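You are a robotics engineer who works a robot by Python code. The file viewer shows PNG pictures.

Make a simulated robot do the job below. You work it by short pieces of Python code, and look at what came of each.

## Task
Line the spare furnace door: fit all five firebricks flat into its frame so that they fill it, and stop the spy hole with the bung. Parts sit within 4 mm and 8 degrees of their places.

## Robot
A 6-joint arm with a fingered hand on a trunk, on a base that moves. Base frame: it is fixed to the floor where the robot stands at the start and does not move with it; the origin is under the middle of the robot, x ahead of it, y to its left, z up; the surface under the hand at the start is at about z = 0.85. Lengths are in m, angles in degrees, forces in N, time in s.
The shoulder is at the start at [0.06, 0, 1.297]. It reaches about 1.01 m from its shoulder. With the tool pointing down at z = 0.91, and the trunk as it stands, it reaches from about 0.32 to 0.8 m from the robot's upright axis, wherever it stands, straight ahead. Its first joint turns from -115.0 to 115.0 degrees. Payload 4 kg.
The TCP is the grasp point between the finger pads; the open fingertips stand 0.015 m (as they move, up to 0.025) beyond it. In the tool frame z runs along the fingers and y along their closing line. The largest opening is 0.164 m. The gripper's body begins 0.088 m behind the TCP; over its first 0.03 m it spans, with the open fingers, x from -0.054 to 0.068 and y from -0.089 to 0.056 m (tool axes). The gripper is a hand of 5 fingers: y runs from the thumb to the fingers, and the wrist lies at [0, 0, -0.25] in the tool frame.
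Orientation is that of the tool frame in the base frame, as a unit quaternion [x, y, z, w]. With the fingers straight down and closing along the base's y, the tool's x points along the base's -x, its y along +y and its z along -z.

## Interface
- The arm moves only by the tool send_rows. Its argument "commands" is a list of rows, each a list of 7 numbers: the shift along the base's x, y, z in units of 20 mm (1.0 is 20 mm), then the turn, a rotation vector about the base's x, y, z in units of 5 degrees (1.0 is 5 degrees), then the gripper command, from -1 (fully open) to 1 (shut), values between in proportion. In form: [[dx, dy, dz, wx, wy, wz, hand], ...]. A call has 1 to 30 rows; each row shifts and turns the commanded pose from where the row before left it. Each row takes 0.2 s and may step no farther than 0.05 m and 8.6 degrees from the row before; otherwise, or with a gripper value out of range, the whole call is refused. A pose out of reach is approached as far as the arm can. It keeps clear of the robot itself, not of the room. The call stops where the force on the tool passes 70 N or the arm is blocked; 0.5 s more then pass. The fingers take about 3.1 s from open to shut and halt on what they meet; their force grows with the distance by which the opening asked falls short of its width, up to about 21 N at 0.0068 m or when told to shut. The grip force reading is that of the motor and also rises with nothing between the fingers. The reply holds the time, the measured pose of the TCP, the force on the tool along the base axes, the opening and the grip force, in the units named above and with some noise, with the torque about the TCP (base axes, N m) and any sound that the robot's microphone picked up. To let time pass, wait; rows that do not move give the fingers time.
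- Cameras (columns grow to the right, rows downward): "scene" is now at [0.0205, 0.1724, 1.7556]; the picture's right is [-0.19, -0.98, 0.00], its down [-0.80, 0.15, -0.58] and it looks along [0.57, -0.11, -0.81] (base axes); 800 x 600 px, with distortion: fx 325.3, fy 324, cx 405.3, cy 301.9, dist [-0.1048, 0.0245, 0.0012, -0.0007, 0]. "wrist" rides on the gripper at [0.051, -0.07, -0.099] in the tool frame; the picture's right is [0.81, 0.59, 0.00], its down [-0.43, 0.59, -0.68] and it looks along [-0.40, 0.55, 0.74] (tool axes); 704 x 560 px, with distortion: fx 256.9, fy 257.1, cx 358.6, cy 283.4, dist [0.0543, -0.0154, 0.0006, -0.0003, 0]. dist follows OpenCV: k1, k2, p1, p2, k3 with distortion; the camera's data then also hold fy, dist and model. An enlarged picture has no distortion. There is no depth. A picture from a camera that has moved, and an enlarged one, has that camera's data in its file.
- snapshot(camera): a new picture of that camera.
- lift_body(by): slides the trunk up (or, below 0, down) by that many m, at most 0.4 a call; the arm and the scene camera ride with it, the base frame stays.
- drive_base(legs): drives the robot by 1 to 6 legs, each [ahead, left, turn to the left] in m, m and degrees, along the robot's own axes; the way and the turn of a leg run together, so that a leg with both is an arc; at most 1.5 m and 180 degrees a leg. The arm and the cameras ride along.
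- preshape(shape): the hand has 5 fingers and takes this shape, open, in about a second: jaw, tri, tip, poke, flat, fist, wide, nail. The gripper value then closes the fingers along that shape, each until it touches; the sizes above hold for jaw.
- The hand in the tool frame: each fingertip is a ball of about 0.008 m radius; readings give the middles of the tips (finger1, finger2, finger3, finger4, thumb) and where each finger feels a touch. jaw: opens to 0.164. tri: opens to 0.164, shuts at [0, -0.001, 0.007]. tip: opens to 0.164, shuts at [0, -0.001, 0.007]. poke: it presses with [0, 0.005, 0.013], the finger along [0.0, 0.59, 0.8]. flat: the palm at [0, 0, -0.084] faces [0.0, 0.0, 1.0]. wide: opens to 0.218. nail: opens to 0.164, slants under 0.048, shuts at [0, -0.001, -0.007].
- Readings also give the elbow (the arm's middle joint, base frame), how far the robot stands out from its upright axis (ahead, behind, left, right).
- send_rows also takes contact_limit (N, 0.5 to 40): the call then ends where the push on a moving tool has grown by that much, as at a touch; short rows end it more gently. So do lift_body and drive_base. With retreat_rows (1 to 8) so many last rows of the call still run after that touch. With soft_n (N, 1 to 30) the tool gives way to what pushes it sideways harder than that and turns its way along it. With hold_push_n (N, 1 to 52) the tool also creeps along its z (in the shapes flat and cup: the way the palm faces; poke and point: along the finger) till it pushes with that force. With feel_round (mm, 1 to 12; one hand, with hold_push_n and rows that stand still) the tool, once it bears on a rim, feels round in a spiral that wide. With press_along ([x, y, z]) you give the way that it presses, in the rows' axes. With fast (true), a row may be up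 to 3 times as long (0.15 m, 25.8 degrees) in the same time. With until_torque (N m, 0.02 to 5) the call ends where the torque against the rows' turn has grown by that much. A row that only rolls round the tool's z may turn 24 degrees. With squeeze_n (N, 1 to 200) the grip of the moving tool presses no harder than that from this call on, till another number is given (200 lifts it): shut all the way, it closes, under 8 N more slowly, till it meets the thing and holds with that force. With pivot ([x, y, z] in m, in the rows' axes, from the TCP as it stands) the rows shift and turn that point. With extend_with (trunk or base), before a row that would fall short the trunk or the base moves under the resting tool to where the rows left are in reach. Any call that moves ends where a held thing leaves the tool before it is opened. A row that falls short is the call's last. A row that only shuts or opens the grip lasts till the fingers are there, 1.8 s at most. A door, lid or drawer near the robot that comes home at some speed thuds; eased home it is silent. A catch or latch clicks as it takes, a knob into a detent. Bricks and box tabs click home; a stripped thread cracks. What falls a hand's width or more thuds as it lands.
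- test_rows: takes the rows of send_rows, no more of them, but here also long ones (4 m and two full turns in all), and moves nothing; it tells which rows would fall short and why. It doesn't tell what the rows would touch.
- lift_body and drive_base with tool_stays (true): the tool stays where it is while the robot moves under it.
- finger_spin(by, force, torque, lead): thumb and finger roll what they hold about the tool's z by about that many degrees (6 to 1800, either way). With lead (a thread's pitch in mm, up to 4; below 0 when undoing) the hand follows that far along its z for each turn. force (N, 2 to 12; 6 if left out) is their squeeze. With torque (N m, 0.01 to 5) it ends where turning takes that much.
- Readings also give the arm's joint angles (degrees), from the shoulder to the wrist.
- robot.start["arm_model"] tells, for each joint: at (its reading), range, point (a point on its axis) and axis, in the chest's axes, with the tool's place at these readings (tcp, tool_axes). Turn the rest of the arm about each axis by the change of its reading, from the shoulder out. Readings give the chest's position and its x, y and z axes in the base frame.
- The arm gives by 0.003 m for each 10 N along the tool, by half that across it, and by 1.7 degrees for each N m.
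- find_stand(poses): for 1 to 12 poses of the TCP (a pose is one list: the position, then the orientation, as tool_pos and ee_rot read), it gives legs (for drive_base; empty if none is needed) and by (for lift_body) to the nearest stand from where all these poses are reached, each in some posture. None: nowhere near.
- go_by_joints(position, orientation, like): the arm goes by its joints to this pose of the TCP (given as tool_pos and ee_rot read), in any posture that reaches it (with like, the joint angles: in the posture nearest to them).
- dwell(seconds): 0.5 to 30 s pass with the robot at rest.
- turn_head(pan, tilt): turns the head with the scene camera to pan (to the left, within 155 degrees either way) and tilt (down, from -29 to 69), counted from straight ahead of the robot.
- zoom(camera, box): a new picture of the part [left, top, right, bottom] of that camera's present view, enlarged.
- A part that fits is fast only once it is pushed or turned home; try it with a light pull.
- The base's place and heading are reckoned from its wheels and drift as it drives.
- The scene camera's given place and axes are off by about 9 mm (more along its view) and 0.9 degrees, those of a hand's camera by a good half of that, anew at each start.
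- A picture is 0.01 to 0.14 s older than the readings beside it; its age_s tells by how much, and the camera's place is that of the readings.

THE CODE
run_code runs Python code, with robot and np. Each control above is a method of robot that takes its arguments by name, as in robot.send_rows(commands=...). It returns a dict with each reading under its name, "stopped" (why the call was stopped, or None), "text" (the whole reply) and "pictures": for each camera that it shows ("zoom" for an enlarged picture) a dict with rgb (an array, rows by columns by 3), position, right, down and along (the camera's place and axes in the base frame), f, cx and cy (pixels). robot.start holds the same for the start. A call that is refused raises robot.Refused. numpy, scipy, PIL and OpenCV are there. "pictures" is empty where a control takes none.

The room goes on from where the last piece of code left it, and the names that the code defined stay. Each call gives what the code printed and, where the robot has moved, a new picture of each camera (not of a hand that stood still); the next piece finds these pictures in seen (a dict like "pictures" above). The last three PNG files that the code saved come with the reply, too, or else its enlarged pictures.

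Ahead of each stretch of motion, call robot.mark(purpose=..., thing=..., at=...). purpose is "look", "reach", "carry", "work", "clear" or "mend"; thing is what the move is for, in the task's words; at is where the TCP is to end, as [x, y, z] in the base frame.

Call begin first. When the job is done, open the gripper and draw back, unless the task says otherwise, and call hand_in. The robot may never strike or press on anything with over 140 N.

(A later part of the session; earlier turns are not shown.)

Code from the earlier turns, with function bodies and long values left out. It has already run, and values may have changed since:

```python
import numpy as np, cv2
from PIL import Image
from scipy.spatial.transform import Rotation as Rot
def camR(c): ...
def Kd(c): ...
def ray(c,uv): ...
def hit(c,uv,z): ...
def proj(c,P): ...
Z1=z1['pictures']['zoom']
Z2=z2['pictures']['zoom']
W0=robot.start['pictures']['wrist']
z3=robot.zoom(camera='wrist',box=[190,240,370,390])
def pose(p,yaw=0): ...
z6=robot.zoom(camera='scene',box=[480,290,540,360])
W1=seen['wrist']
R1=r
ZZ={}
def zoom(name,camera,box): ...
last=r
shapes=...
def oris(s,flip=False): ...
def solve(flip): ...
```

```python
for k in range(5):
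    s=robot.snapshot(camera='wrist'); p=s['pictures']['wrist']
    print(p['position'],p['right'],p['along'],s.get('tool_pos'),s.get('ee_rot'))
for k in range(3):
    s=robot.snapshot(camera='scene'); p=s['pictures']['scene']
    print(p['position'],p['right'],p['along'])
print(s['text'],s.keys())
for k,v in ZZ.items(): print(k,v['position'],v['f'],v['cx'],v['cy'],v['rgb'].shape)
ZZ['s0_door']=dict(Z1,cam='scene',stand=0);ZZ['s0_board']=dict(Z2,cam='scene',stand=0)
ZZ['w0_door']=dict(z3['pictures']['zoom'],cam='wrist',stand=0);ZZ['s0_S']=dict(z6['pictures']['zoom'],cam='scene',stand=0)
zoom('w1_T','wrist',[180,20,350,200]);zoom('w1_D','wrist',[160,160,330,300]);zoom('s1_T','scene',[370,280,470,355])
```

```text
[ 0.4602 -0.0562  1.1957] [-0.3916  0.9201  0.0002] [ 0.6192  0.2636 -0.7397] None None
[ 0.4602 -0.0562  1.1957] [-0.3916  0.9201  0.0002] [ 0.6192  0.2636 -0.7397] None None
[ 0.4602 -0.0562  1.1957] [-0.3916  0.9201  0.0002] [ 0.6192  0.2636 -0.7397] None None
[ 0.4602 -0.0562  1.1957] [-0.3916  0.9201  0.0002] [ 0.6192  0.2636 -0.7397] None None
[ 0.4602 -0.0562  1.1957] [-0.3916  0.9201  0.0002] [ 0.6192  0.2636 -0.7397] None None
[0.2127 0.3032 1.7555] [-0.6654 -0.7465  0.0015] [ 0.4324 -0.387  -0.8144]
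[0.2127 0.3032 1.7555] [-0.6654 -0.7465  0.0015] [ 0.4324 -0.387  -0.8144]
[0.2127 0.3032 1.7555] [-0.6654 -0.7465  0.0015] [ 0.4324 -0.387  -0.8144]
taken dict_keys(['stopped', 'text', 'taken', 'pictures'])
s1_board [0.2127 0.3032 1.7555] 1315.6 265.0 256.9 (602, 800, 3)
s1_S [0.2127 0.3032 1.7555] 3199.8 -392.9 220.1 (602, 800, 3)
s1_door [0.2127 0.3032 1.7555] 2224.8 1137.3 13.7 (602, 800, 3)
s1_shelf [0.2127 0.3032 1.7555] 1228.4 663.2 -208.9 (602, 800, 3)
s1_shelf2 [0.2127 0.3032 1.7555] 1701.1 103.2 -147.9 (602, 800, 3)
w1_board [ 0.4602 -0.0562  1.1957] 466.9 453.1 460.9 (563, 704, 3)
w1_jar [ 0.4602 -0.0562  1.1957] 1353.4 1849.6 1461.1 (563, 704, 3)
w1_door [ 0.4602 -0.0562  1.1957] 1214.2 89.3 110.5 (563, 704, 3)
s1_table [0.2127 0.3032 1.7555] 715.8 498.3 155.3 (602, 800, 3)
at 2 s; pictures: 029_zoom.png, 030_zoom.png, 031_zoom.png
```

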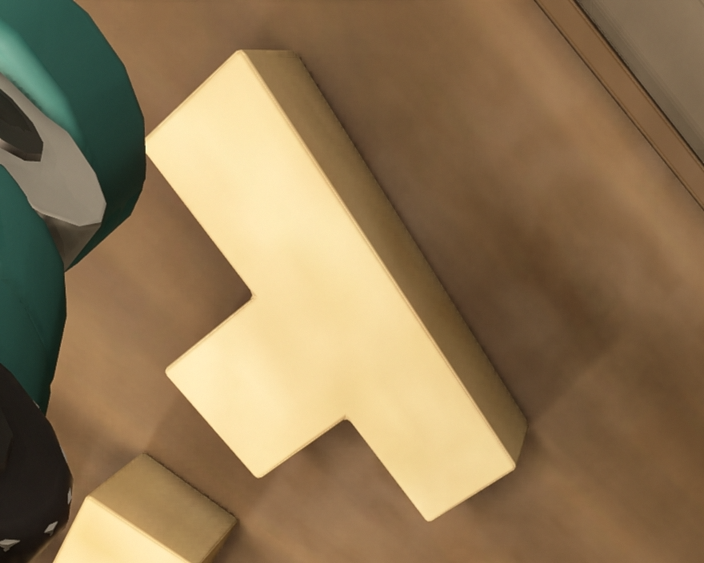

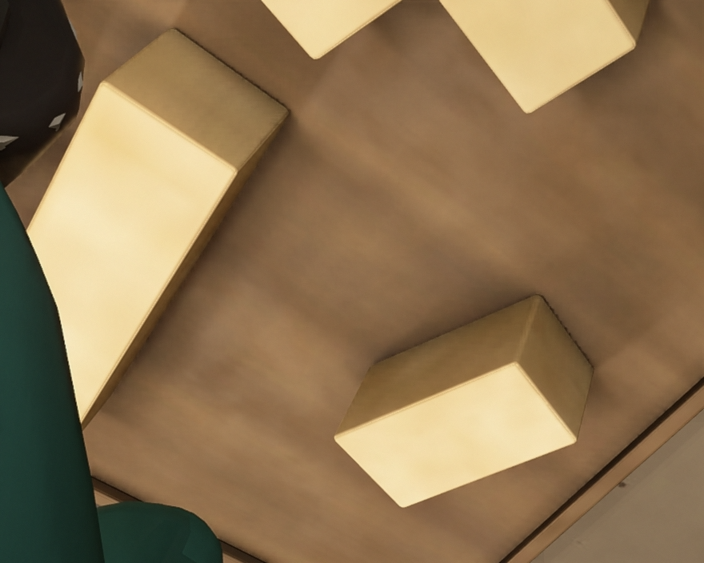

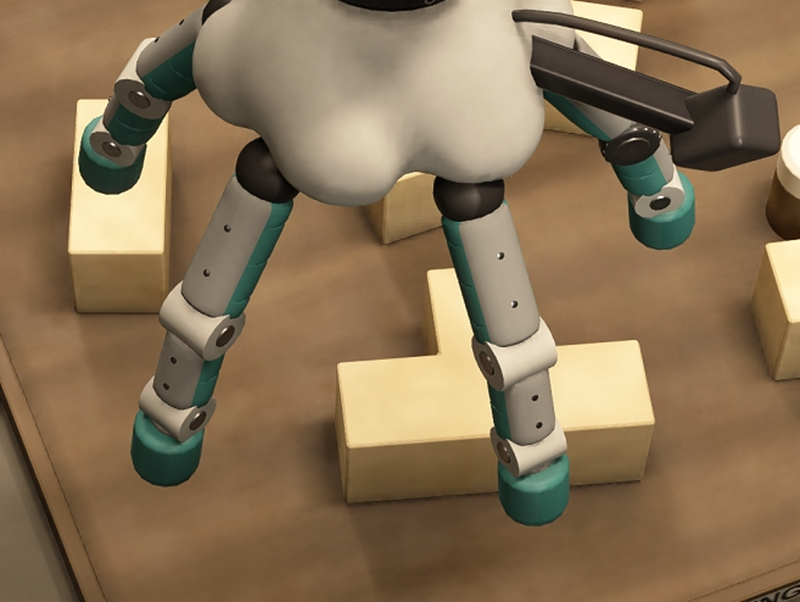

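```python
from scipy.optimize import least_squares
POLY={'U':[(0,0),(2,0),(2,1),(1,1),(1,2),(2,2),(2,3),(0,3)],'Z':[(2,0),(4,0),(4,1),(3,1),(3,2),(1,2),(1,1),(2,1)],
'T':[(3,1),(4,1),(4,4),(3,4),(3,3),(2,3),(2,2),(3,2)],'D':[(0,3),(2,3),(2,4),(0,4)],'I':[(0,4),(4,4),(4,5),(0,5)]}
CEN={'U':(1,1.5),'Z':(2.5,1),'T':(3,2.5),'D':(1,3.5),'I':(2,4.5)}
def R2(a): a=np.radians(a); return np.array([[np.cos(a),-np.sin(a)],[np.sin(a),np.cos(a)]])
def bpoly(n,P):
    v=np.array(POLY[n],float); e1=v-np.roll(v,1,0); e2=np.roll(v,-1,0)-v
    nn=lambda e:np.c_[-e[:,1],e[:,0]]/np.linalg.norm(e,axis=1,keepdims=True)
    return (v-CEN[n])*P['p']+(nn(e1)+nn(e2))*P['g']
def bworld(n,P,key=None):
    k=key or n
    return bpoly(n,P)@R2(P[k+'a']).T+[P[k+'x'],P[k+'y']]
def dworld(P,xy): return np.array(xy,float)@R2(P['da']).T+[P['dx'],P['dy']]
CS={'nr':(-1,-1),'fr':(1,-1),'fl':(1,1),'nl':(-1,1)}
def feat(P,f):
    if f[0] in POLY:
        xy=bworld(f[0],P)[POLY[f[0]].index(f[1])]; return np.r_[xy,P['zt']+(P['H'] if f[2]=='t' else 0)]
    s=np.array(CS[f[1]])
    if f[0]=='out': return np.r_[dworld(P,s*[P['Lx']/2+P['tw'],P['Ly']/2+P['tw']]),P['zr'] if f[2]=='t' else P['z0']]
    if f[0]=='in': return np.r_[dworld(P,s*[P['Lx']/2,P['Ly']/2]),P['zr'] if f[2]=='t' else P['zf']]
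    if f[0]=='spy': return np.r_[dworld(P,s*P['ss']/2+[P['sx'],P['sy']]),P['zs'] if f[2]=='t' else P['zf']]
def ccam(c,P,name=None):
    k='w' if c['cam']=='wrist' else 's'
    R=camR(c); o=np.array(c['position'],float)
    o=o+R@[P[k+'tx'],P[k+'ty'],P[k+'tz']]; R=R@Rot.from_rotvec(np.radians([P[k+'rx'],P[k+'ry'],P[k+'rz']])).as_matrix()
    if c.get('stand',1)==0:
        Q=Rot.from_euler('z',P['oa'],degrees=True).as_matrix(); o=Q@o+[P['ox'],P['oy'],0]; R=Q@R
    d=dict(c); d['position']=o; d['right'],d['down'],d['along']=R.T; return d
OBS={
's1_door':{('out','fl','t'):(96,300),('out','fr','t'):(489,39),('out','nr','t'):(702,257),('out','nl','t'):(299,560),('out','nl','b'):(317,585),('out','nr','b'):(711,288),('in','fr','b'):(499,71),('in','fl','b'):(127,321),
 ('spy','fl','t'):(223,277),('spy','fr','t'):(299,226),('spy','nr','t'):(345,280),('spy','nl','t'):(269,334),('spy','nl','b'):(300,380),('spy','nr','b'):(373,328)},
'w1_door':{('out','nr','b'):(191,98),('out','nr','t'):(195,151),('out','nl','b'):(637,232),('out','nl','t'):(661,286),('out','fl','t'):(430,487),('out','fr','t'):(33,401),('spy','nr','t'):(384,401),('spy','nl','t'):(459,419),('spy','fl','t'):(412,464),('spy','fr','t'):(336,447),('spy','nr','b'):(365,316),('spy','nl','b'):(437,335),('spy','fr','b'):(322,365)},
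's0_door':{('out','nl','t'):(216,467),('out','nr','t'):(616,394),('out','fr','t'):(559,174),('out','fl','t'):(191,236),('out','nl','b'):(229,502),('out','nr','b'):(618,430),('spy','nl','t'):(280,305),('spy','nr','t'):(353,292),('spy','fr','t'):(345,241),('spy','fl','t'):(273,253),('spy','nl','b'):(296,358),('spy','nr','b'):(364,346)},
'w0_door':{('out','nr','b'):(231,109),('out','nr','t'):(209,152),('out','nl','b'):(540,333),('out','nl','t'):(538,376),('out','fl','t'):(333,471),('spy','nr','t'):(304,395),('spy','nl','t'):(360,427),('spy','fl','t'):(316,450),('spy','fr','t'):(258,420),('spy','nr','b'):(324,327),('spy','nl','b'):(376,360)}}
def add(im,n,t,b={}):
    OBS.setdefault(im,{})
    for k,v in t.items(): OBS[im][(n,k,'t')]=v
    for k,v in b.items(): OBS[im][(n,k,'b')]=v
add('w1_T','T',{(4,4):(243,50),(3,4):(145,146),(3,3):(253,296),(2,3):(165,372),(2,2):(259,478),(3,2):(347,417),(3,1):(429,521),(4,1):(516,467)},{(4,1):(527,420),(4,4):(298,52)})
add('s1_T','T',{(3,1):(337,364),(4,1):(346,447),(4,4):(655,423),(3,4):(638,340),(3,2):(439,355),(2,2):(427,270)},{(4,1):(348,503),(4,4):(641,479)})
add('s0_board','T',{(3,1):(210,325),(4,1):(192,368),(4,4):(366,431),(3,4):(382,388),(3,3):(325,366),(2,3):(341,320)},{(4,4):(354,466)})
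add('w1_D','D',{(0,3):(517,362),(0,4):(577,439),(2,4):(402,507),(2,3):(335,437)},{(0,3):(540,294),(0,4):(594,368)})
add('s1_T','D',{(0,4):(69,253),(0,3):(163,253),(2,4):(77,99)},{(0,4):(76,313),(0,3):(167,313)})
add('w1_D','I',{(0,4):(104,81),(0,5):(237,170)},{(0,4):(177,28),(0,5):(289,110)})
add('s0_board','I',{(4,5):(302,87),(4,4):(353,91),(0,4):(349,257)},{(0,4):(337,294)})
add('s1_T','I',{},{(0,5):(384,243)})
add('s0_board','U',{(0,3):(461,107),(2,3):(553,158),(2,2):(526,190),(1,2):(477,162),(1,1):(448,194),(2,1):(495,222),(2,0):(467,257),(0,0):(372,200)},{(2,0):(456,292),(0,0):(363,240),(2,2):(513,227)})
add('s1_board','U',{(2,3):(459,103),(2,2):(454,136),(1,2):(408,130),(2,1):(449,172)},{(2,2):(449,166)})
add('s1_S','Z',{(1,2):(208,305),(3,2):(441,279),(3,1):(477,378),(4,1):(598,365),(4,0):(636,465),(2,0):(395,495),(2,1):(359,387),(1,1):(236,403)},{(1,1):(218,474),(2,0):(373,565),(4,0):(601,538),(2,1):(336,461)})
add('s0_S','Z',{(1,2):(305,209),(1,1):(283,287),(2,1):(391,321),(2,0):(371,412)},{(1,1):(260,348),(2,0):(342,469)})
P=dict(p=0.039,g=0.0007,H=0.045,zt=0.856,z0=0.85,zf=0.854,zr=0.876,zs=0.9,Lx=0.157,Ly=0.196,tw=0.004,dx=0.777,dy=0.228,da=3,sx=0.0195,sy=0.039,ss=0.038,
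 Ux=0.675,Uy=-0.27,Ua=218,Zx=0.45,Zy=-0.25,Za=-124,Tx=0.535,Ty=-0.11,Ta=145,Dx=0.7,Dy=-0.05,Da=-33,Ix=0.7,Iy=-0.175,Ia=-19,ox=0,oy=0,oa=0)
PRI={'ox':(0,0.005),'oy':(0,0.005),'oa':(0,0.7),'z0':(0.85,0.01),'tw':(0.004,0.001)}
for k in 'ws':
    for a in 'xyz':
        P[k+'t'+a]=0;P[k+'r'+a]=0
        PRI[k+'t'+a]=(0,0.0035 if k=='w' else 0.007);PRI[k+'r'+a]=(0,0.35 if k=='w' else 0.6)
def fitclick(P,keys):
    def res(x):
        Q=dict(P);Q.update(zip(keys,x));out=[]
        for im,o in OBS.items():
            c=ccam(ZZ[im],Q)
            out.append((proj(c,[feat(Q,f) for f in o])-np.array(list(o.values()))).ravel()/1.2)
        out.append([(Q[k]-m)/s for k,(m,s) in PRI.items()])
        return np.concatenate(out)
    s=least_squares(res,[P[k] for k in keys],x_scale='jac')
    Q=dict(P);Q.update(zip(keys,s.x)); sd=np.sqrt(np.diag(np.linalg.pinv(s.jac.T@s.jac)))
    print('rms',np.sqrt(np.mean(s.fun**2)))
    return Q,dict(zip(keys,sd))
P,sd=fitclick(P,list(P))
print('  '.join(f"{k}={P[k]:.4f}±{sd[k]:.4f}" for k in P))
for im,o in OBS.items():
    e=proj(ccam(ZZ[im],P),[feat(P,f) for f in o])-np.array(list(o.values())); print(im,np.round(np.linalg.norm(e,axis=1),1))
```

```text
rms 0.9776061842016673
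p=0.0402±0.0004  g=0.0012±0.0001  H=0.0436±0.0005  zt=0.8601±0.0050  z0=0.8514±0.0051  zf=0.8584±0.0051  zr=0.8802±0.0049  zs=0.9024±0.0047  Lx=0.1620±0.0018  Ly=0.2019±0.0021  tw=0.0037±0.0003  dx=0.8102±0.0051  dy=0.2104±0.0042  da=1.4180±0.2961  sx=0.0197±0.0004  sy=0.0402±0.0004  ss=0.0383±0.0004  Ux=0.6878±0.0044  Uy=-0.2918±0.0044  Ua=217.3514±0.3956  Zx=0.4600±0.0034  Zy=-0.2714±0.0041  Za=-124.3311±0.3218  Tx=0.5663±0.0035  Ty=-0.1258±0.0034  Ta=142.9795±0.3076  Dx=0.7286±0.0044  Dy=-0.0736±0.0035  Da=-42.1302±0.3615  Ix=0.7192±0.0044  Iy=-0.1971±0.0039  Ia=-20.3809±0.3692  ox=-0.0056±0.0017  oy=0.0008±0.0017  oa=-0.7888±0.0330  wtx=0.0011±0.0031  wrx=-0.3522±0.0974  wty=-0.0006±0.0030  wry=0.3690±0.2032  wtz=0.0010±0.0031  wrz=-0.1062±0.2166  stx=-0.0031±0.0038  srx=1.0862±0.0837  sty=-0.0027±0.0033  sry=0.3791±0.1914  stz=-0.0007±0.0066  srz=0.5494±0.2408
s1_door [0.7 1.5 1.1 2.5 0.7 0.5 1.7 2.4 1.1 0.6 0.9 0.2 1.2 0.8]
w1_door [1.9 1.2 1.1 1.  2.1 1.9 1.9 0.8 0.9 0.4 1.  1.1 1. ]
s0_door [3.2 1.5 1.9 1.4 0.5 2.2 1.4 0.4 0.8 1.  0.7 1.8]
w0_door [2.5 3.6 0.7 2.5 2.  0.9 0.9 0.6 1.2 1.2 0.7]
w1_T [0.8 2.6 4.7 1.6 0.3 2.  0.8 0.5 5.2 3.1]
s1_T [1.5 2.7 1.2 1.  1.2 0.7 1.8 0.6 0.5 0.6 1.6 0.7 0.8 2.6]
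s0_board [1.3 1.4 2.1 1.3 2.4 0.9 1.7 0.4 0.9 1.8 1.5 1.  0.6 2.  1.5 1.3 2.1 2.3 1.2 1.9 1.7 1. ]
w1_D [1.4 1.1 1.5 1.1 1.7 1.  0.1 1.1 3.9 1.9]
s1_board [1.8 0.4 0.6 0.7 2.6]
s1_S [1.  0.9 2.  0.5 0.8 1.5 1.4 2.  1.6 3.8 2.1 0.9]
s0_S [1.4 1.5 1.9 2.  1.7 1.3]
at 2 s; pictures: none, as the robot has not moved
```

```python
def tri(obs,P):
    A=np.zeros((3,3));b=np.zeros(3)
    for im,uv in obs:
        c=ccam(ZZ[im],P);v=ray(c,[uv])[0];M=np.eye(3)-np.outer(v,v);A+=M;b+=M@c['position']
    X=np.linalg.solve(A,b)
    return X,[np.round(proj(ccam(ZZ[im],P),X)[0]-uv,1) for im,uv in obs]
J,e=tri([('s1_S',(277,191)),('s0_S',(418,155))],P);print(J,e,proj(ccam(ZZ['w1_jar'],P),J))
c=ccam(ZZ['s1_S'],P)
a=hit(c,[[225,195],[329,197]],J[2]);print('cap',np.linalg.norm(a[0]-a[1]))
a=hit(c,[[207,262],[306,266]],P['zt']);print('base',a.mean(0),np.linalg.norm(a[0]-a[1]))
a=hit(ccam(ZZ['s1_door'],P),[[256,282],[311,274]],P['zs']);print('hole',np.linalg.norm(a[0]-a[1]))
import matplotlib; matplotlib.use('Agg'); import matplotlib.pyplot as plt
def drawmap(P,extra=None,fn='map.png'):
    fig,ax=plt.subplots(figsize=(11,8))
    for n in POLY:
        if n+'x' in P:
            w=bworld(n,P);ax.fill(-w[:,1],w[:,0],color='wheat',ec='k');ax.text(-P[n+'y'],P[n+'x'],n)
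        w=dworld(P,bpoly(n,P)+(np.array(CEN[n])-[2,2.5])*P['p']);ax.fill(-w[:,1],w[:,0],fill=False,ec='g')
    ax.add_patch(plt.Circle((-J[1],J[0]),0.018,color='brown'))
    if extra: extra(ax)
    ax.set_aspect('equal');ax.grid();plt.tight_layout();plt.savefig(fn,dpi=90);plt.close()
drawmap(P)
```

```text
[ 0.5411 -0.2971  0.903 ] [array([-0.3,  1.6]), array([ 0.8, -1.1])] [[114.259   15.5354]]
cap 0.03470483347327308
base [ 0.5419 -0.2984  0.8601] 0.03407904740711568
hole 0.02359419324944552
Traceback (most recent call last):
  File "code11", line 13, in <module>
    import matplotlib; matplotlib.use('Agg'); import matplotlib.pyplot as plt
    ^^^^^^^^^^^^^^^^^
ModuleNotFoundError: No module named 'matplotlib'
at 2 s; pictures: none, as the robot has not moved
```

```python
def toolR(psi): return Rot.from_euler('z',psi,degrees=True)*Rot.from_quat([0,1,0,0])
def tips(xy,psi,r):
    R=toolR(psi).as_matrix()[:2,:2]
    t=np.array([[0,-r],[0.588*r,0.809*r],[-0.588*r,0.809*r],[0.113,-0.037],[-0.113,-0.037],[0.051,-0.07]])
    return t@R.T+xy
def drawmap(P,hands=[],fn='map.png',bricks='UZTDI'):
    im=np.full((800,1100,3),255,np.uint8);s=1300
    px=lambda w:np.c_[(0.40-np.array(w).reshape(-1,2)[:,1])*s,(0.96-np.array(w).reshape(-1,2)[:,0])*s].round().astype(np.int32)
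    for n in POLY:
        if n in bricks:
            w=bworld(n,P);cv2.fillPoly(im,[px(w)],(160,220,240));cv2.polylines(im,[px(w)],True,(0,0,0),1)
        w=dworld(P,bpoly(n,P)+(np.array(CEN[n])-[2,2.5])*P['p']);cv2.polylines(im,[px(w)],True,(0,140,0),1)
    cv2.circle(im,tuple(px(J[:2])[0]),int(0.0175*s),(20,60,120),-1)
    for xy,psi,r in hands:
        for k,t in enumerate(px(tips(xy,psi,r))):
            cv2.circle(im,tuple(t),int(0.009*s),[(0,0,255),(255,0,0),(255,0,0),(150,150,150),(150,150,150),(0,200,200)][k],2)
            cv2.line(im,tuple(t),tuple(px(xy)[0]),(200,200,200),1)
    cv2.imwrite(fn,im)
def bpt(n,P,ij,key=None):
    k=key or n
    return R2(P[k+'a'])@((np.array(ij)-CEN[n])*P['p'])+[P[k+'x'],P[k+'y']]
def dpt(P,ij): return dworld(P,(np.array(ij)-[2,2.5])*P['p'])
# grasp: grid point of TCP, thumb direction in the grid, open radius
G={'U':((1.12,1.5),180,0.062),'Z':((2.7,1.11),90,0.062),'T':((3.11,2.5),180,0.062),'I':((2,4.57),-90,0.039),'D':((1,3.57),-90,0.039)}
drawmap(P,[(bpt(n,P,g[0]),P[n+'a']+g[1]+90,g[2]) for n,g in G.items()])
for n,g in G.items():
    a=bpt(n,P,g[0]);b=dpt(P,g[0]);sh=np.array([0.159,0.136])
    for nm,x,psi in (('pick',a,P[n+'a']+g[1]+90),('place',b,P['da']+g[1]+90)):
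        az=np.degrees(np.arctan2(*(x-sh)[::-1]));q7=(az-psi-90+180)%360-180
        print(n,nm,x,'psi',round((psi+180)%360-180,1),'q7',round(q7,1),'r',round(np.linalg.norm(x-sh),3))
```

```text
U pick [ 0.6839 -0.2948] psi 127.4 q7 103.3 r 0.679
U place [0.7759 0.1693] psi -88.6 q7 1.7 r 0.618
Z pick [ 0.4591 -0.2805] psi 55.7 q7 160.1 r 0.513
Z place [0.8397 0.1552] psi -178.6 q7 90.2 r 0.681
T pick [ 0.5628 -0.1231] psi 53.0 q7 -175.7 r 0.48
T place [0.8548 0.2115] psi -88.6 q7 4.8 r 0.7
I pick [ 0.7202 -0.1945] psi -20.4 q7 -100.1 r 0.651
I place [0.8082 0.2936] psi 1.4 q7 -77.8 r 0.668
D pick [ 0.7305 -0.0715] psi -42.1 q7 -67.8 r 0.608
D place [0.769  0.2524] psi 1.4 q7 -80.6 r 0.621
at 2 s; pictures: map.png
```

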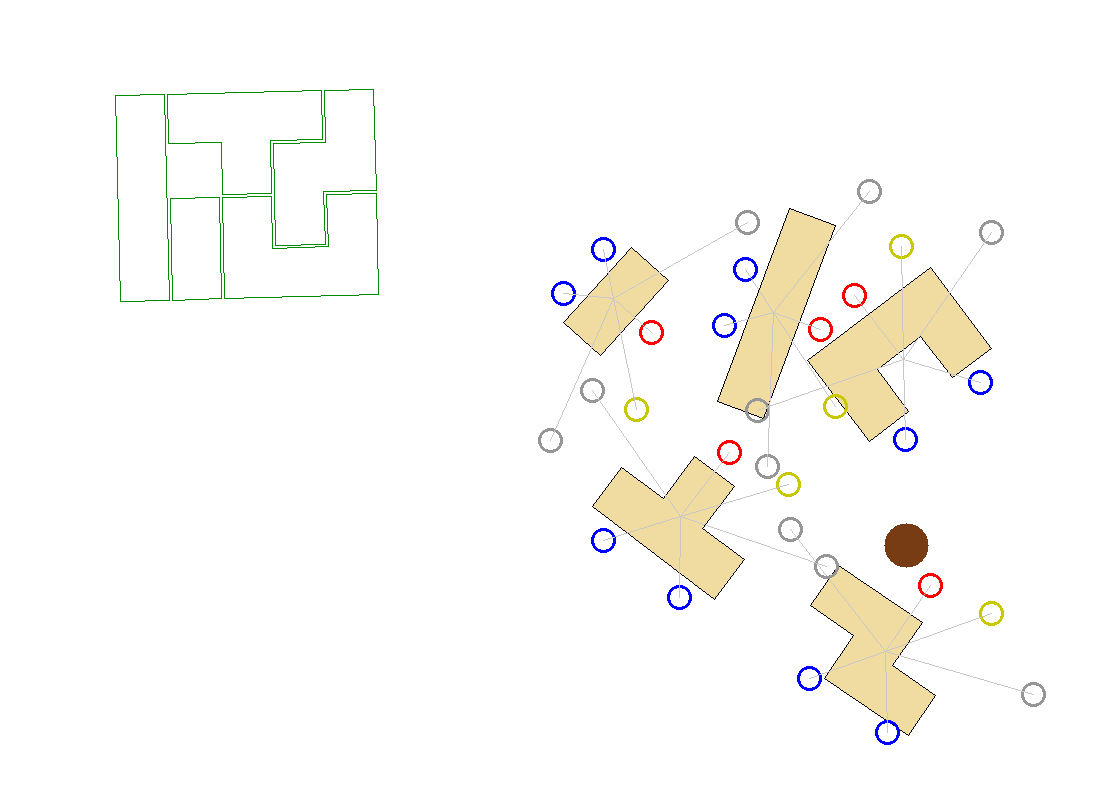

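```python
LOG=[]
cmd={'p':np.array(last['tool_pos'],float),'psi':-30.87,'g':-1.0}
def gcmd(w): return float(np.clip(1-2*w/0.164,-1,1))
def mkrows(way,psi=None,w=None,v=0.035,wv=7.5,n=None,gspan=(0,1),pspan=(0,1),blend=0.04):
    """smooth rows from the commanded pose through the corners in way (rounded), ease in and out"""
    pts=[cmd['p'].copy()]+[np.array(p,float) for p in way]
    path=[pts[0]]
    for k in range(1,len(pts)-1):
        a,b,c=pts[k-1],pts[k],pts[k+1];la=np.linalg.norm(b-a);lc=np.linalg.norm(c-b)
        p0=b+(a-b)/la*min(blend,la*(0.5 if k>1 else 0.7));p2=b+(c-b)/lc*min(blend,lc*(0.5 if k<len(pts)-2 else 0.7))
        for t in np.linspace(0,1,15): path.append((1-t)**2*p0+2*t*(1-t)*b+t*t*p2)
    path.append(pts[-1]);path=np.array(path)
    s=np.r_[0,np.cumsum(np.linalg.norm(np.diff(path,axis=0),axis=1))]
    dpsi=0 if psi is None else psi-cmd['psi']
    def prof(n):
        k=min(3,max(n/3,1));u=np.minimum(np.minimum(np.arange(n)+0.7,n-np.arange(n)-0.3)/k,1);return np.r_[0,np.cumsum(u)]/u.sum()
    def sub(n,span):
        a=int(round(span[0]*n));b=max(int(round(span[1]*n)),a+1);return np.r_[np.zeros(a),prof(b-a),np.ones(n-b)]
    if n is None:
        n=1
        while np.diff(prof(n)).max()*s[-1]>v or np.diff(sub(n,pspan)).max()*abs(dpsi)>wv: n+=1
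    f=prof(n);X=np.array([np.interp(f*s[-1],s,path[:,k]) for k in range(3)]).T if s[-1]>1e-9 else np.tile(path[0],(n+1,1))
    A=sub(n,pspan)*dpsi
    g1=cmd['g'] if w is None else gcmd(w)
    gf=np.clip((np.arange(n+1)/n-gspan[0])/(gspan[1]-gspan[0]),0,1);Gs=cmd['g']+(g1-cmd['g'])*gf
    return [list(map(float,np.r_[(X[k+1]-X[k])/0.02,0,0,(A[k+1]-A[k])/5,Gs[k+1]])) for k in range(n)]
def meas(r):
    R=Rot.from_quat(r['ee_rot']).as_matrix();psi=np.degrees(np.arctan2(-R[0,1],R[1,1]))
    psi=cmd['psi']+(psi-cmd['psi']+180)%360-180
    return np.array(r['tool_pos']),psi,np.degrees(R[:2,2])
def show(r):
    p,psi,t=meas(r)
    print('t',r['clock'],'stop',r['stopped'],'pos',p,'err mm',np.round((p-cmd['p'])*1000,1),'psi',round(psi,2),'cmd',round(cmd['psi'],2),'tilt',np.round(t,2),'F',r['ft_force'],'M',r['ft_torque'],'w',r['grip_width'],'gf',r['grasp_force'])
def send(rows,**kw):
    global last
    for k in range(0,len(rows),30):
        part=rows[k:k+30]
        r=robot.send_rows(commands=part,**kw);last=r;a=np.array(part)
        cmd['p']=cmd['p']+a[:,:3].sum(0)*0.02;cmd['psi']+=a[:,5].sum()*5;cmd['g']=part[-1][6]
        LOG.append(r);show(r)
        if r['stopped']:
            print(r['text']);p,psi,_=meas(r);cmd['p']=p;cmd['psi']=psi;break
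    return r
P['Za']+=180   # the Z is symmetric; take the labelling with the shorter turn
for im in ('s1_S','s0_S'):
    OBS[im]={(f[0],(5-f[1][0],2-f[1][1]),f[2]):uv for f,uv in OBS[im].items()}
G['Z']=((2.39,1.39),225,0.045)
xy=bpt('Z',P,G['Z'][0]);psi=(P['Za']+225+90+180)%360-180;print(xy,psi)
rows=mkrows([[xy[0],xy[1],0.985]],psi=psi,w=0.074)
print(len(rows),robot.test_rows(commands=rows)['text'])
robot.mark(purpose='reach',thing='Z-shaped firebrick',at=[float(xy[0]),float(xy[1]),0.903])
r=robot.preshape(shape='tri');print(r['text'])
r=send(rows);print(r['text'])
```

```text
[ 0.4446 -0.2662] 10.668885741054169
11 every row is in reach
fingertips at the last pose, as now bent (base frame): [[0.364, -0.31, 0.98], [0.377, -0.205, 0.979], [0.481, -0.185, 0.979], [0.531, -0.279, 0.979], [0.459, -0.355, 0.98]]
clock: 3.2
tool_pos: [0.5381, -0.0215, 1.0963]
ee_rot: [0.266, 0.964, 0.0, -0.001]
ft_force: [0.8, 0.1, -1.1]
ft_torque: [-0.01, -0.04, 0.01]
grip_width: 0.1643
grasp_force: 0.0
shape: tri
fingertips: [[0.1101, -0.0351, -0.0088], [0.0528, 0.0731, 0.0065], [-0.0538, 0.0727, 0.0069], [-0.1103, -0.0358, -0.0089], [-0.0004, -0.0903, 0.0068]]
joint angles: [-8.4, 13.4, 0.0, 126.4, -0.1, 40.3, -81.5]
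elbow: [0.2671, 0.0863, 1.6306]
trunk travel left (down, up): [-0.825, 0.165]
robot x, y, heading: [0.1067, 0.1671, -30.9]
stands out: [0.59, 0.324, 0.308, 0.317]
chest position: [0.108, 0.1655, 1.2966]
chest axes: [[0.8576, -0.5144, -0.001], [0.5144, 0.8576, -0.001], [0.0014, 0.0004, 1.0]]
head pan, tilt: [-10.8, 54.5]
t 6.6 stop None pos [ 0.4432 -0.2673  0.986 ] err mm [-1.4 -1.1  1. ] psi 10.67 cmd 10.67 tilt [ 0.12 -0.1 ] F [-0.4, -0.2, -0.3] M [0.02, 0.02, 0.0] w 0.0744 gf 0.1
clock: 6.6
tool_pos: [0.4432, -0.2673, 0.986]
ee_rot: [-0.093, 0.996, -0.001, 0.001]
ft_force: [-0.4, -0.2, -0.3]
ft_torque: [0.02, 0.02, 0.0]
grip_width: 0.0744
grasp_force: 0.1
shape: tri
fingertips: [[0.1125, -0.036, -0.0111], [0.027, 0.036, 0.005], [-0.0271, 0.0373, 0.0067], [-0.1122, -0.0375, -0.0109], [-0.0003, -0.0438, 0.0054]]
joint angles: [23.7, 36.4, 0.0, 111.2, 0.0, 32.2, -155.4]
elbow: [0.2963, -0.0606, 1.5576]
joints allow a turn about the tool's z of: [320.0, -10.0]
trunk travel left (down, up): [-0.825, 0.165]
robot x, y, heading: [0.1067, 0.1671, -30.9]
stands out: [0.634, 0.324, 0.308, 0.317]
chest position: [0.1079, 0.1647, 1.2975]
chest axes: [[0.8576, -0.5144, -0.0015], [0.5144, 0.8576, 0.0], [0.0013, -0.0007, 1.0]]
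head pan, tilt: [-10.8, 54.5]
at 7 s; pictures: scene, wrist
```

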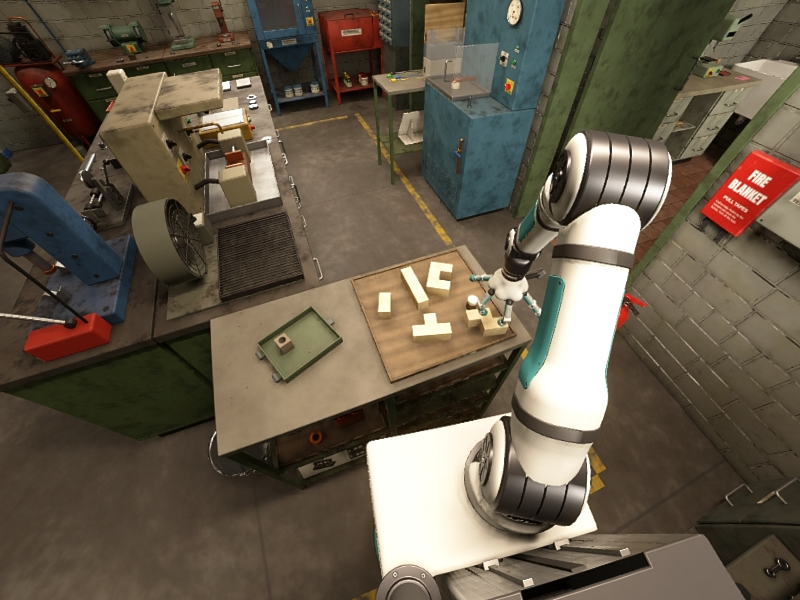

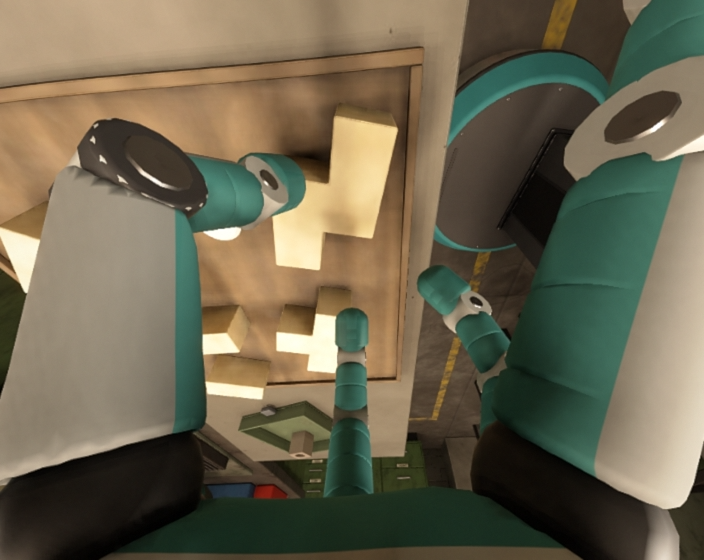

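```python
zoom('s2_door','scene',[245,300,355,385]);zoom('s2_far','scene',[368,250,462,320]);zoom('s2_T','scene',[400,280,510,350])
zoom('w2_Z','wrist',[215,90,445,280]);zoom('w2_far','wrist',[190,275,380,470]);zoom('w2_door','wrist',[230,385,345,475])
for k in ('w2_Z','w2_far','s2_far'): Image.fromarray(ZZ[k]['rgb']).save(k+'.png')
```

```text
at 7 s; pictures: w2_Z.png, w2_far.png, s2_far.png
```

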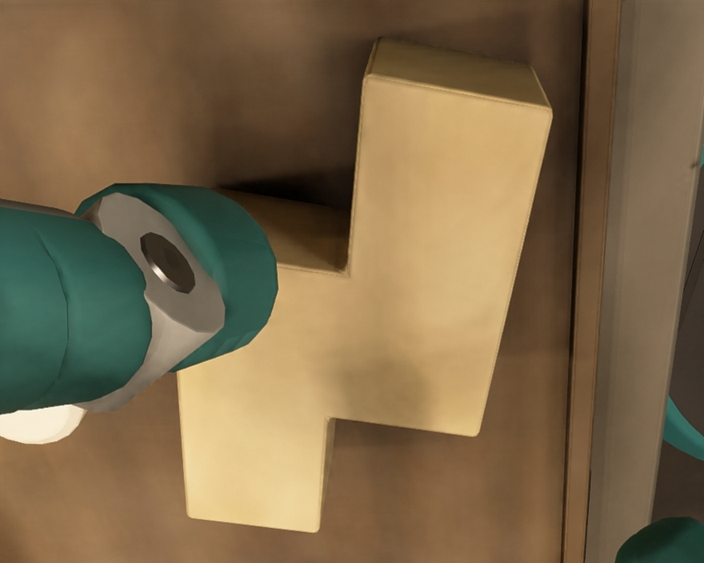

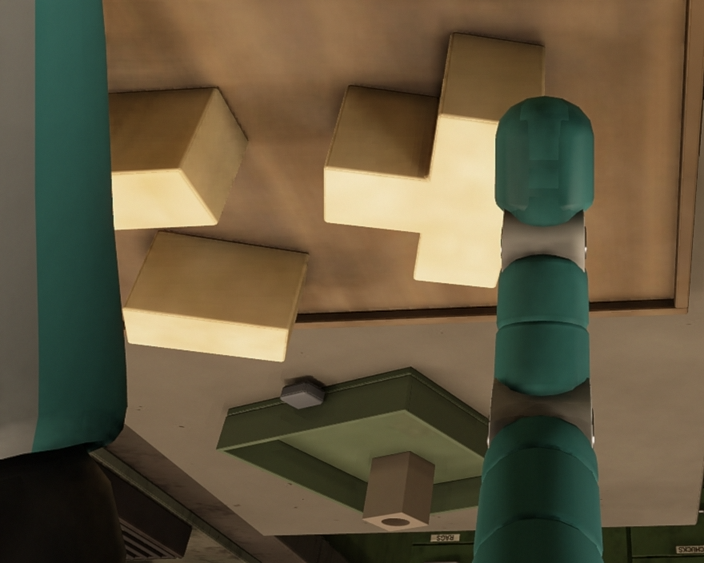

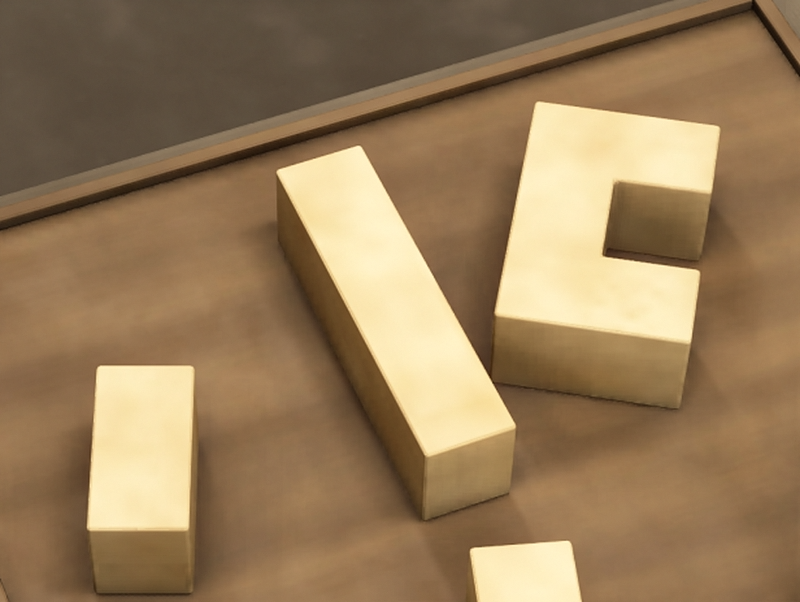

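```python
add('w2_Z','Z',{(1,1):(364,77),(1,2):(553,112),(3,2):(479,437),(3,1):(328,418),(4,1):(319,533),(4,0):(187,517),(2,1):(347,274)},{(1,1):(378,37),(1,2):(534,65)})
add('w2_far','T',{(2,3):(324,166),(2,2):(324,223),(3,3):(429,179),(3,4):(439,115),(3,2):(420,233),(3,1):(414,279)},{(2,3):(349,85),(3,4):(452,32),(4,4):(545,44)})
add('w2_far','D',{(0,3):(289,330),(0,4):(284,362),(2,3):(123,308),(2,4):(127,343)},{(0,3):(308,253),(2,3):(158,232)})
add('w2_far','I',{(0,4):(180,169),(0,5):(217,223)},{(0,4):(217,87),(0,5):(248,140)})
OBS['w2_far'].update({('out','nr','b'):(411,367),('out','nr','t'):(405,409),('out','fr','t'):(217,448),('out','fr','b'):(229,409),('spy','nr','t'):(405,512),('spy','fr','t'):(362,517),('spy','nl','t'):(429,524),('spy','nr','b'):(410,451),('spy','fr','b'):(372,458),('spy','nl','b'):(434,464)})
add('s2_far','D',{(0,4):(87,530),(0,3):(191,530),(2,3):(194,366),(2,4):(97,366)},{(0,4):(95,593),(0,3):(193,593)})
add('s2_far','I',{(0,5):(425,457),(0,4):(516,428),(4,4):(360,145),(4,5):(276,171)},{(0,5):(424,520),(0,4):(510,492)})
add('s2_far','U',{(0,3):(536,101),(2,3):(720,126),(2,2):(712,192),(1,2):(614,180),(1,1):(603,256),(2,1):(700,269),(2,0):(690,343),(0,0):(495,316)},{(0,0):(493,381),(2,0):(680,409),(2,2):(702,260)})
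P,sd=fitclick(P,list(P))
print('  '.join(f"{k}={P[k]:.4f}±{sd[k]:.4f}" for k in P))
for im,o in OBS.items():
    e=proj(ccam(ZZ[im],P),[feat(P,f) for f in o])-np.array(list(o.values())); print(im,np.round(np.linalg.norm(e,axis=1),1))
for c,rr in ((W0,robot.start),(W1,R1),(seen['wrist'],last)):
    Rt=Rot.from_quat(rr['ee_rot']).as_matrix()
    print(Rt.T@(c['position']-rr['tool_pos']),Rot.from_matrix(Rt.T@camR(c)).as_rotvec(degrees=True))
print(ZZ['w2_Z']['position'],seen['wrist']['position'],ZZ['s2_far']['position'],ZZ['s2_far']['along'])
```

```text
rms 0.994752319525502
p=0.0398±0.0001  g=0.0011±0.0001  H=0.0432±0.0002  zt=0.8633±0.0031  z0=0.8538±0.0032  zf=0.8601±0.0032  zr=0.8821±0.0032  zs=0.9038±0.0032  Lx=0.1606±0.0008  Ly=0.2001±0.0008  tw=0.0035±0.0003  dx=0.8115±0.0020  dy=0.2118±0.0014  da=1.8541±0.2315  sx=0.0197±0.0003  sy=0.0398±0.0002  ss=0.0379±0.0002  Ux=0.6935±0.0005  Uy=-0.2864±0.0006  Ua=217.7521±0.2647  Zx=0.4686±0.0010  Zy=-0.2680±0.0014  Za=56.2859±0.2393  Tx=0.5722±0.0009  Ty=-0.1228±0.0011  Ta=143.4177±0.2419  Dx=0.7323±0.0009  Dy=-0.0701±0.0008  Da=-41.7199±0.2764  Ix=0.7238±0.0005  Iy=-0.1924±0.0006  Ia=-20.0426±0.2554  ox=-0.0040±0.0010  oy=-0.0028±0.0009  oa=-0.8243±0.0298  wtx=0.0001±0.0013  wrx=-0.1417±0.0514  wty=0.0053±0.0023  wry=0.6123±0.1573  wtz=0.0059±0.0024  wrz=-0.3636±0.1686  stx=-0.0050±0.0034  srx=0.9929±0.0698  sty=-0.0070±0.0023  sry=0.1555±0.1479  stz=0.0087±0.0034  srz=0.1248±0.1850
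s1_door [1.2 1.6 0.8 2.4 0.4 0.4 1.5 2.4 1.1 0.7 1.  0.1 1.2 0.8]
w1_door [2.  1.7 1.1 1.3 2.9 1.6 2.1 0.5 0.7 0.5 1.  0.8 1. ]
s0_door [3.2 1.7 2.  1.7 0.2 2.2 1.5 0.4 0.8 1.1 0.8 1.9]
w0_door [3.3 4.1 0.1 2.1 3.2 1.3 1.2 0.5 1.8 1.7 1.2]
w1_T [0.9 2.9 4.1 1.4 0.2 1.6 1.1 0.8 5.5 3.1]
s1_T [1.5 2.8 0.  0.2 1.4 1.  1.8 1.2 0.3 0.8 1.5 0.1 0.4 2.3]
s0_board [1.4 1.5 2.1 1.2 2.2 1.1 1.8 1.  1.4 1.2 1.8 0.6 1.2 2.  1.8 1.1 2.6 2.3 1.4 1.9 1.7 0.9]
w1_D [1.7 1.3 0.9 1.4 1.8 1.5 1.2 1.  4.3 2.2]
s1_board [1.3 0.4 0.4 1.  2.6]
s1_S [0.9 1.2 1.5 0.3 1.2 1.4 1.5 1.9 1.9 3.9 2.5 1.2]
s0_S [1.2 1.4 1.6 2.3 1.9 1.3]
w2_Z [2.  1.4 1.3 1.6 0.5 1.4 2.3 0.6 2.1]
w2_far [1.7 1.7 1.5 0.6 0.9 0.7 1.1 0.5 2.5 1.1 1.2 0.1 2.4 1.1 2.3 0.8 1.  0.3 2.3 1.2 1.  0.6 1.2 3.5 0.8 0.9 0.3 0.3 1.2]
s2_far [0.6 3.1 1.1 0.7 0.4 1.  1.4 1.8 0.7 0.6 2.3 1.1 0.9 0.6 1.4 0.4 0.8 1.1 1.7 2.1 2.3 0.7 3.2]
[ 0.0506 -0.0706 -0.0989] [-41.1826 -13.5635  34.3426]
[ 0.0495 -0.0703 -0.0993] [-41.0265 -13.3391  34.4172]
[ 0.0508 -0.0714 -0.0984] [-41.1983 -13.3187  34.1969]
[ 0.4063 -0.3467  1.0845] [ 0.4063 -0.3467  1.0845] [0.212  0.3011 1.7557] [ 0.4327 -0.386  -0.8147]
at 7 s; pictures: none, as the robot has not moved
```

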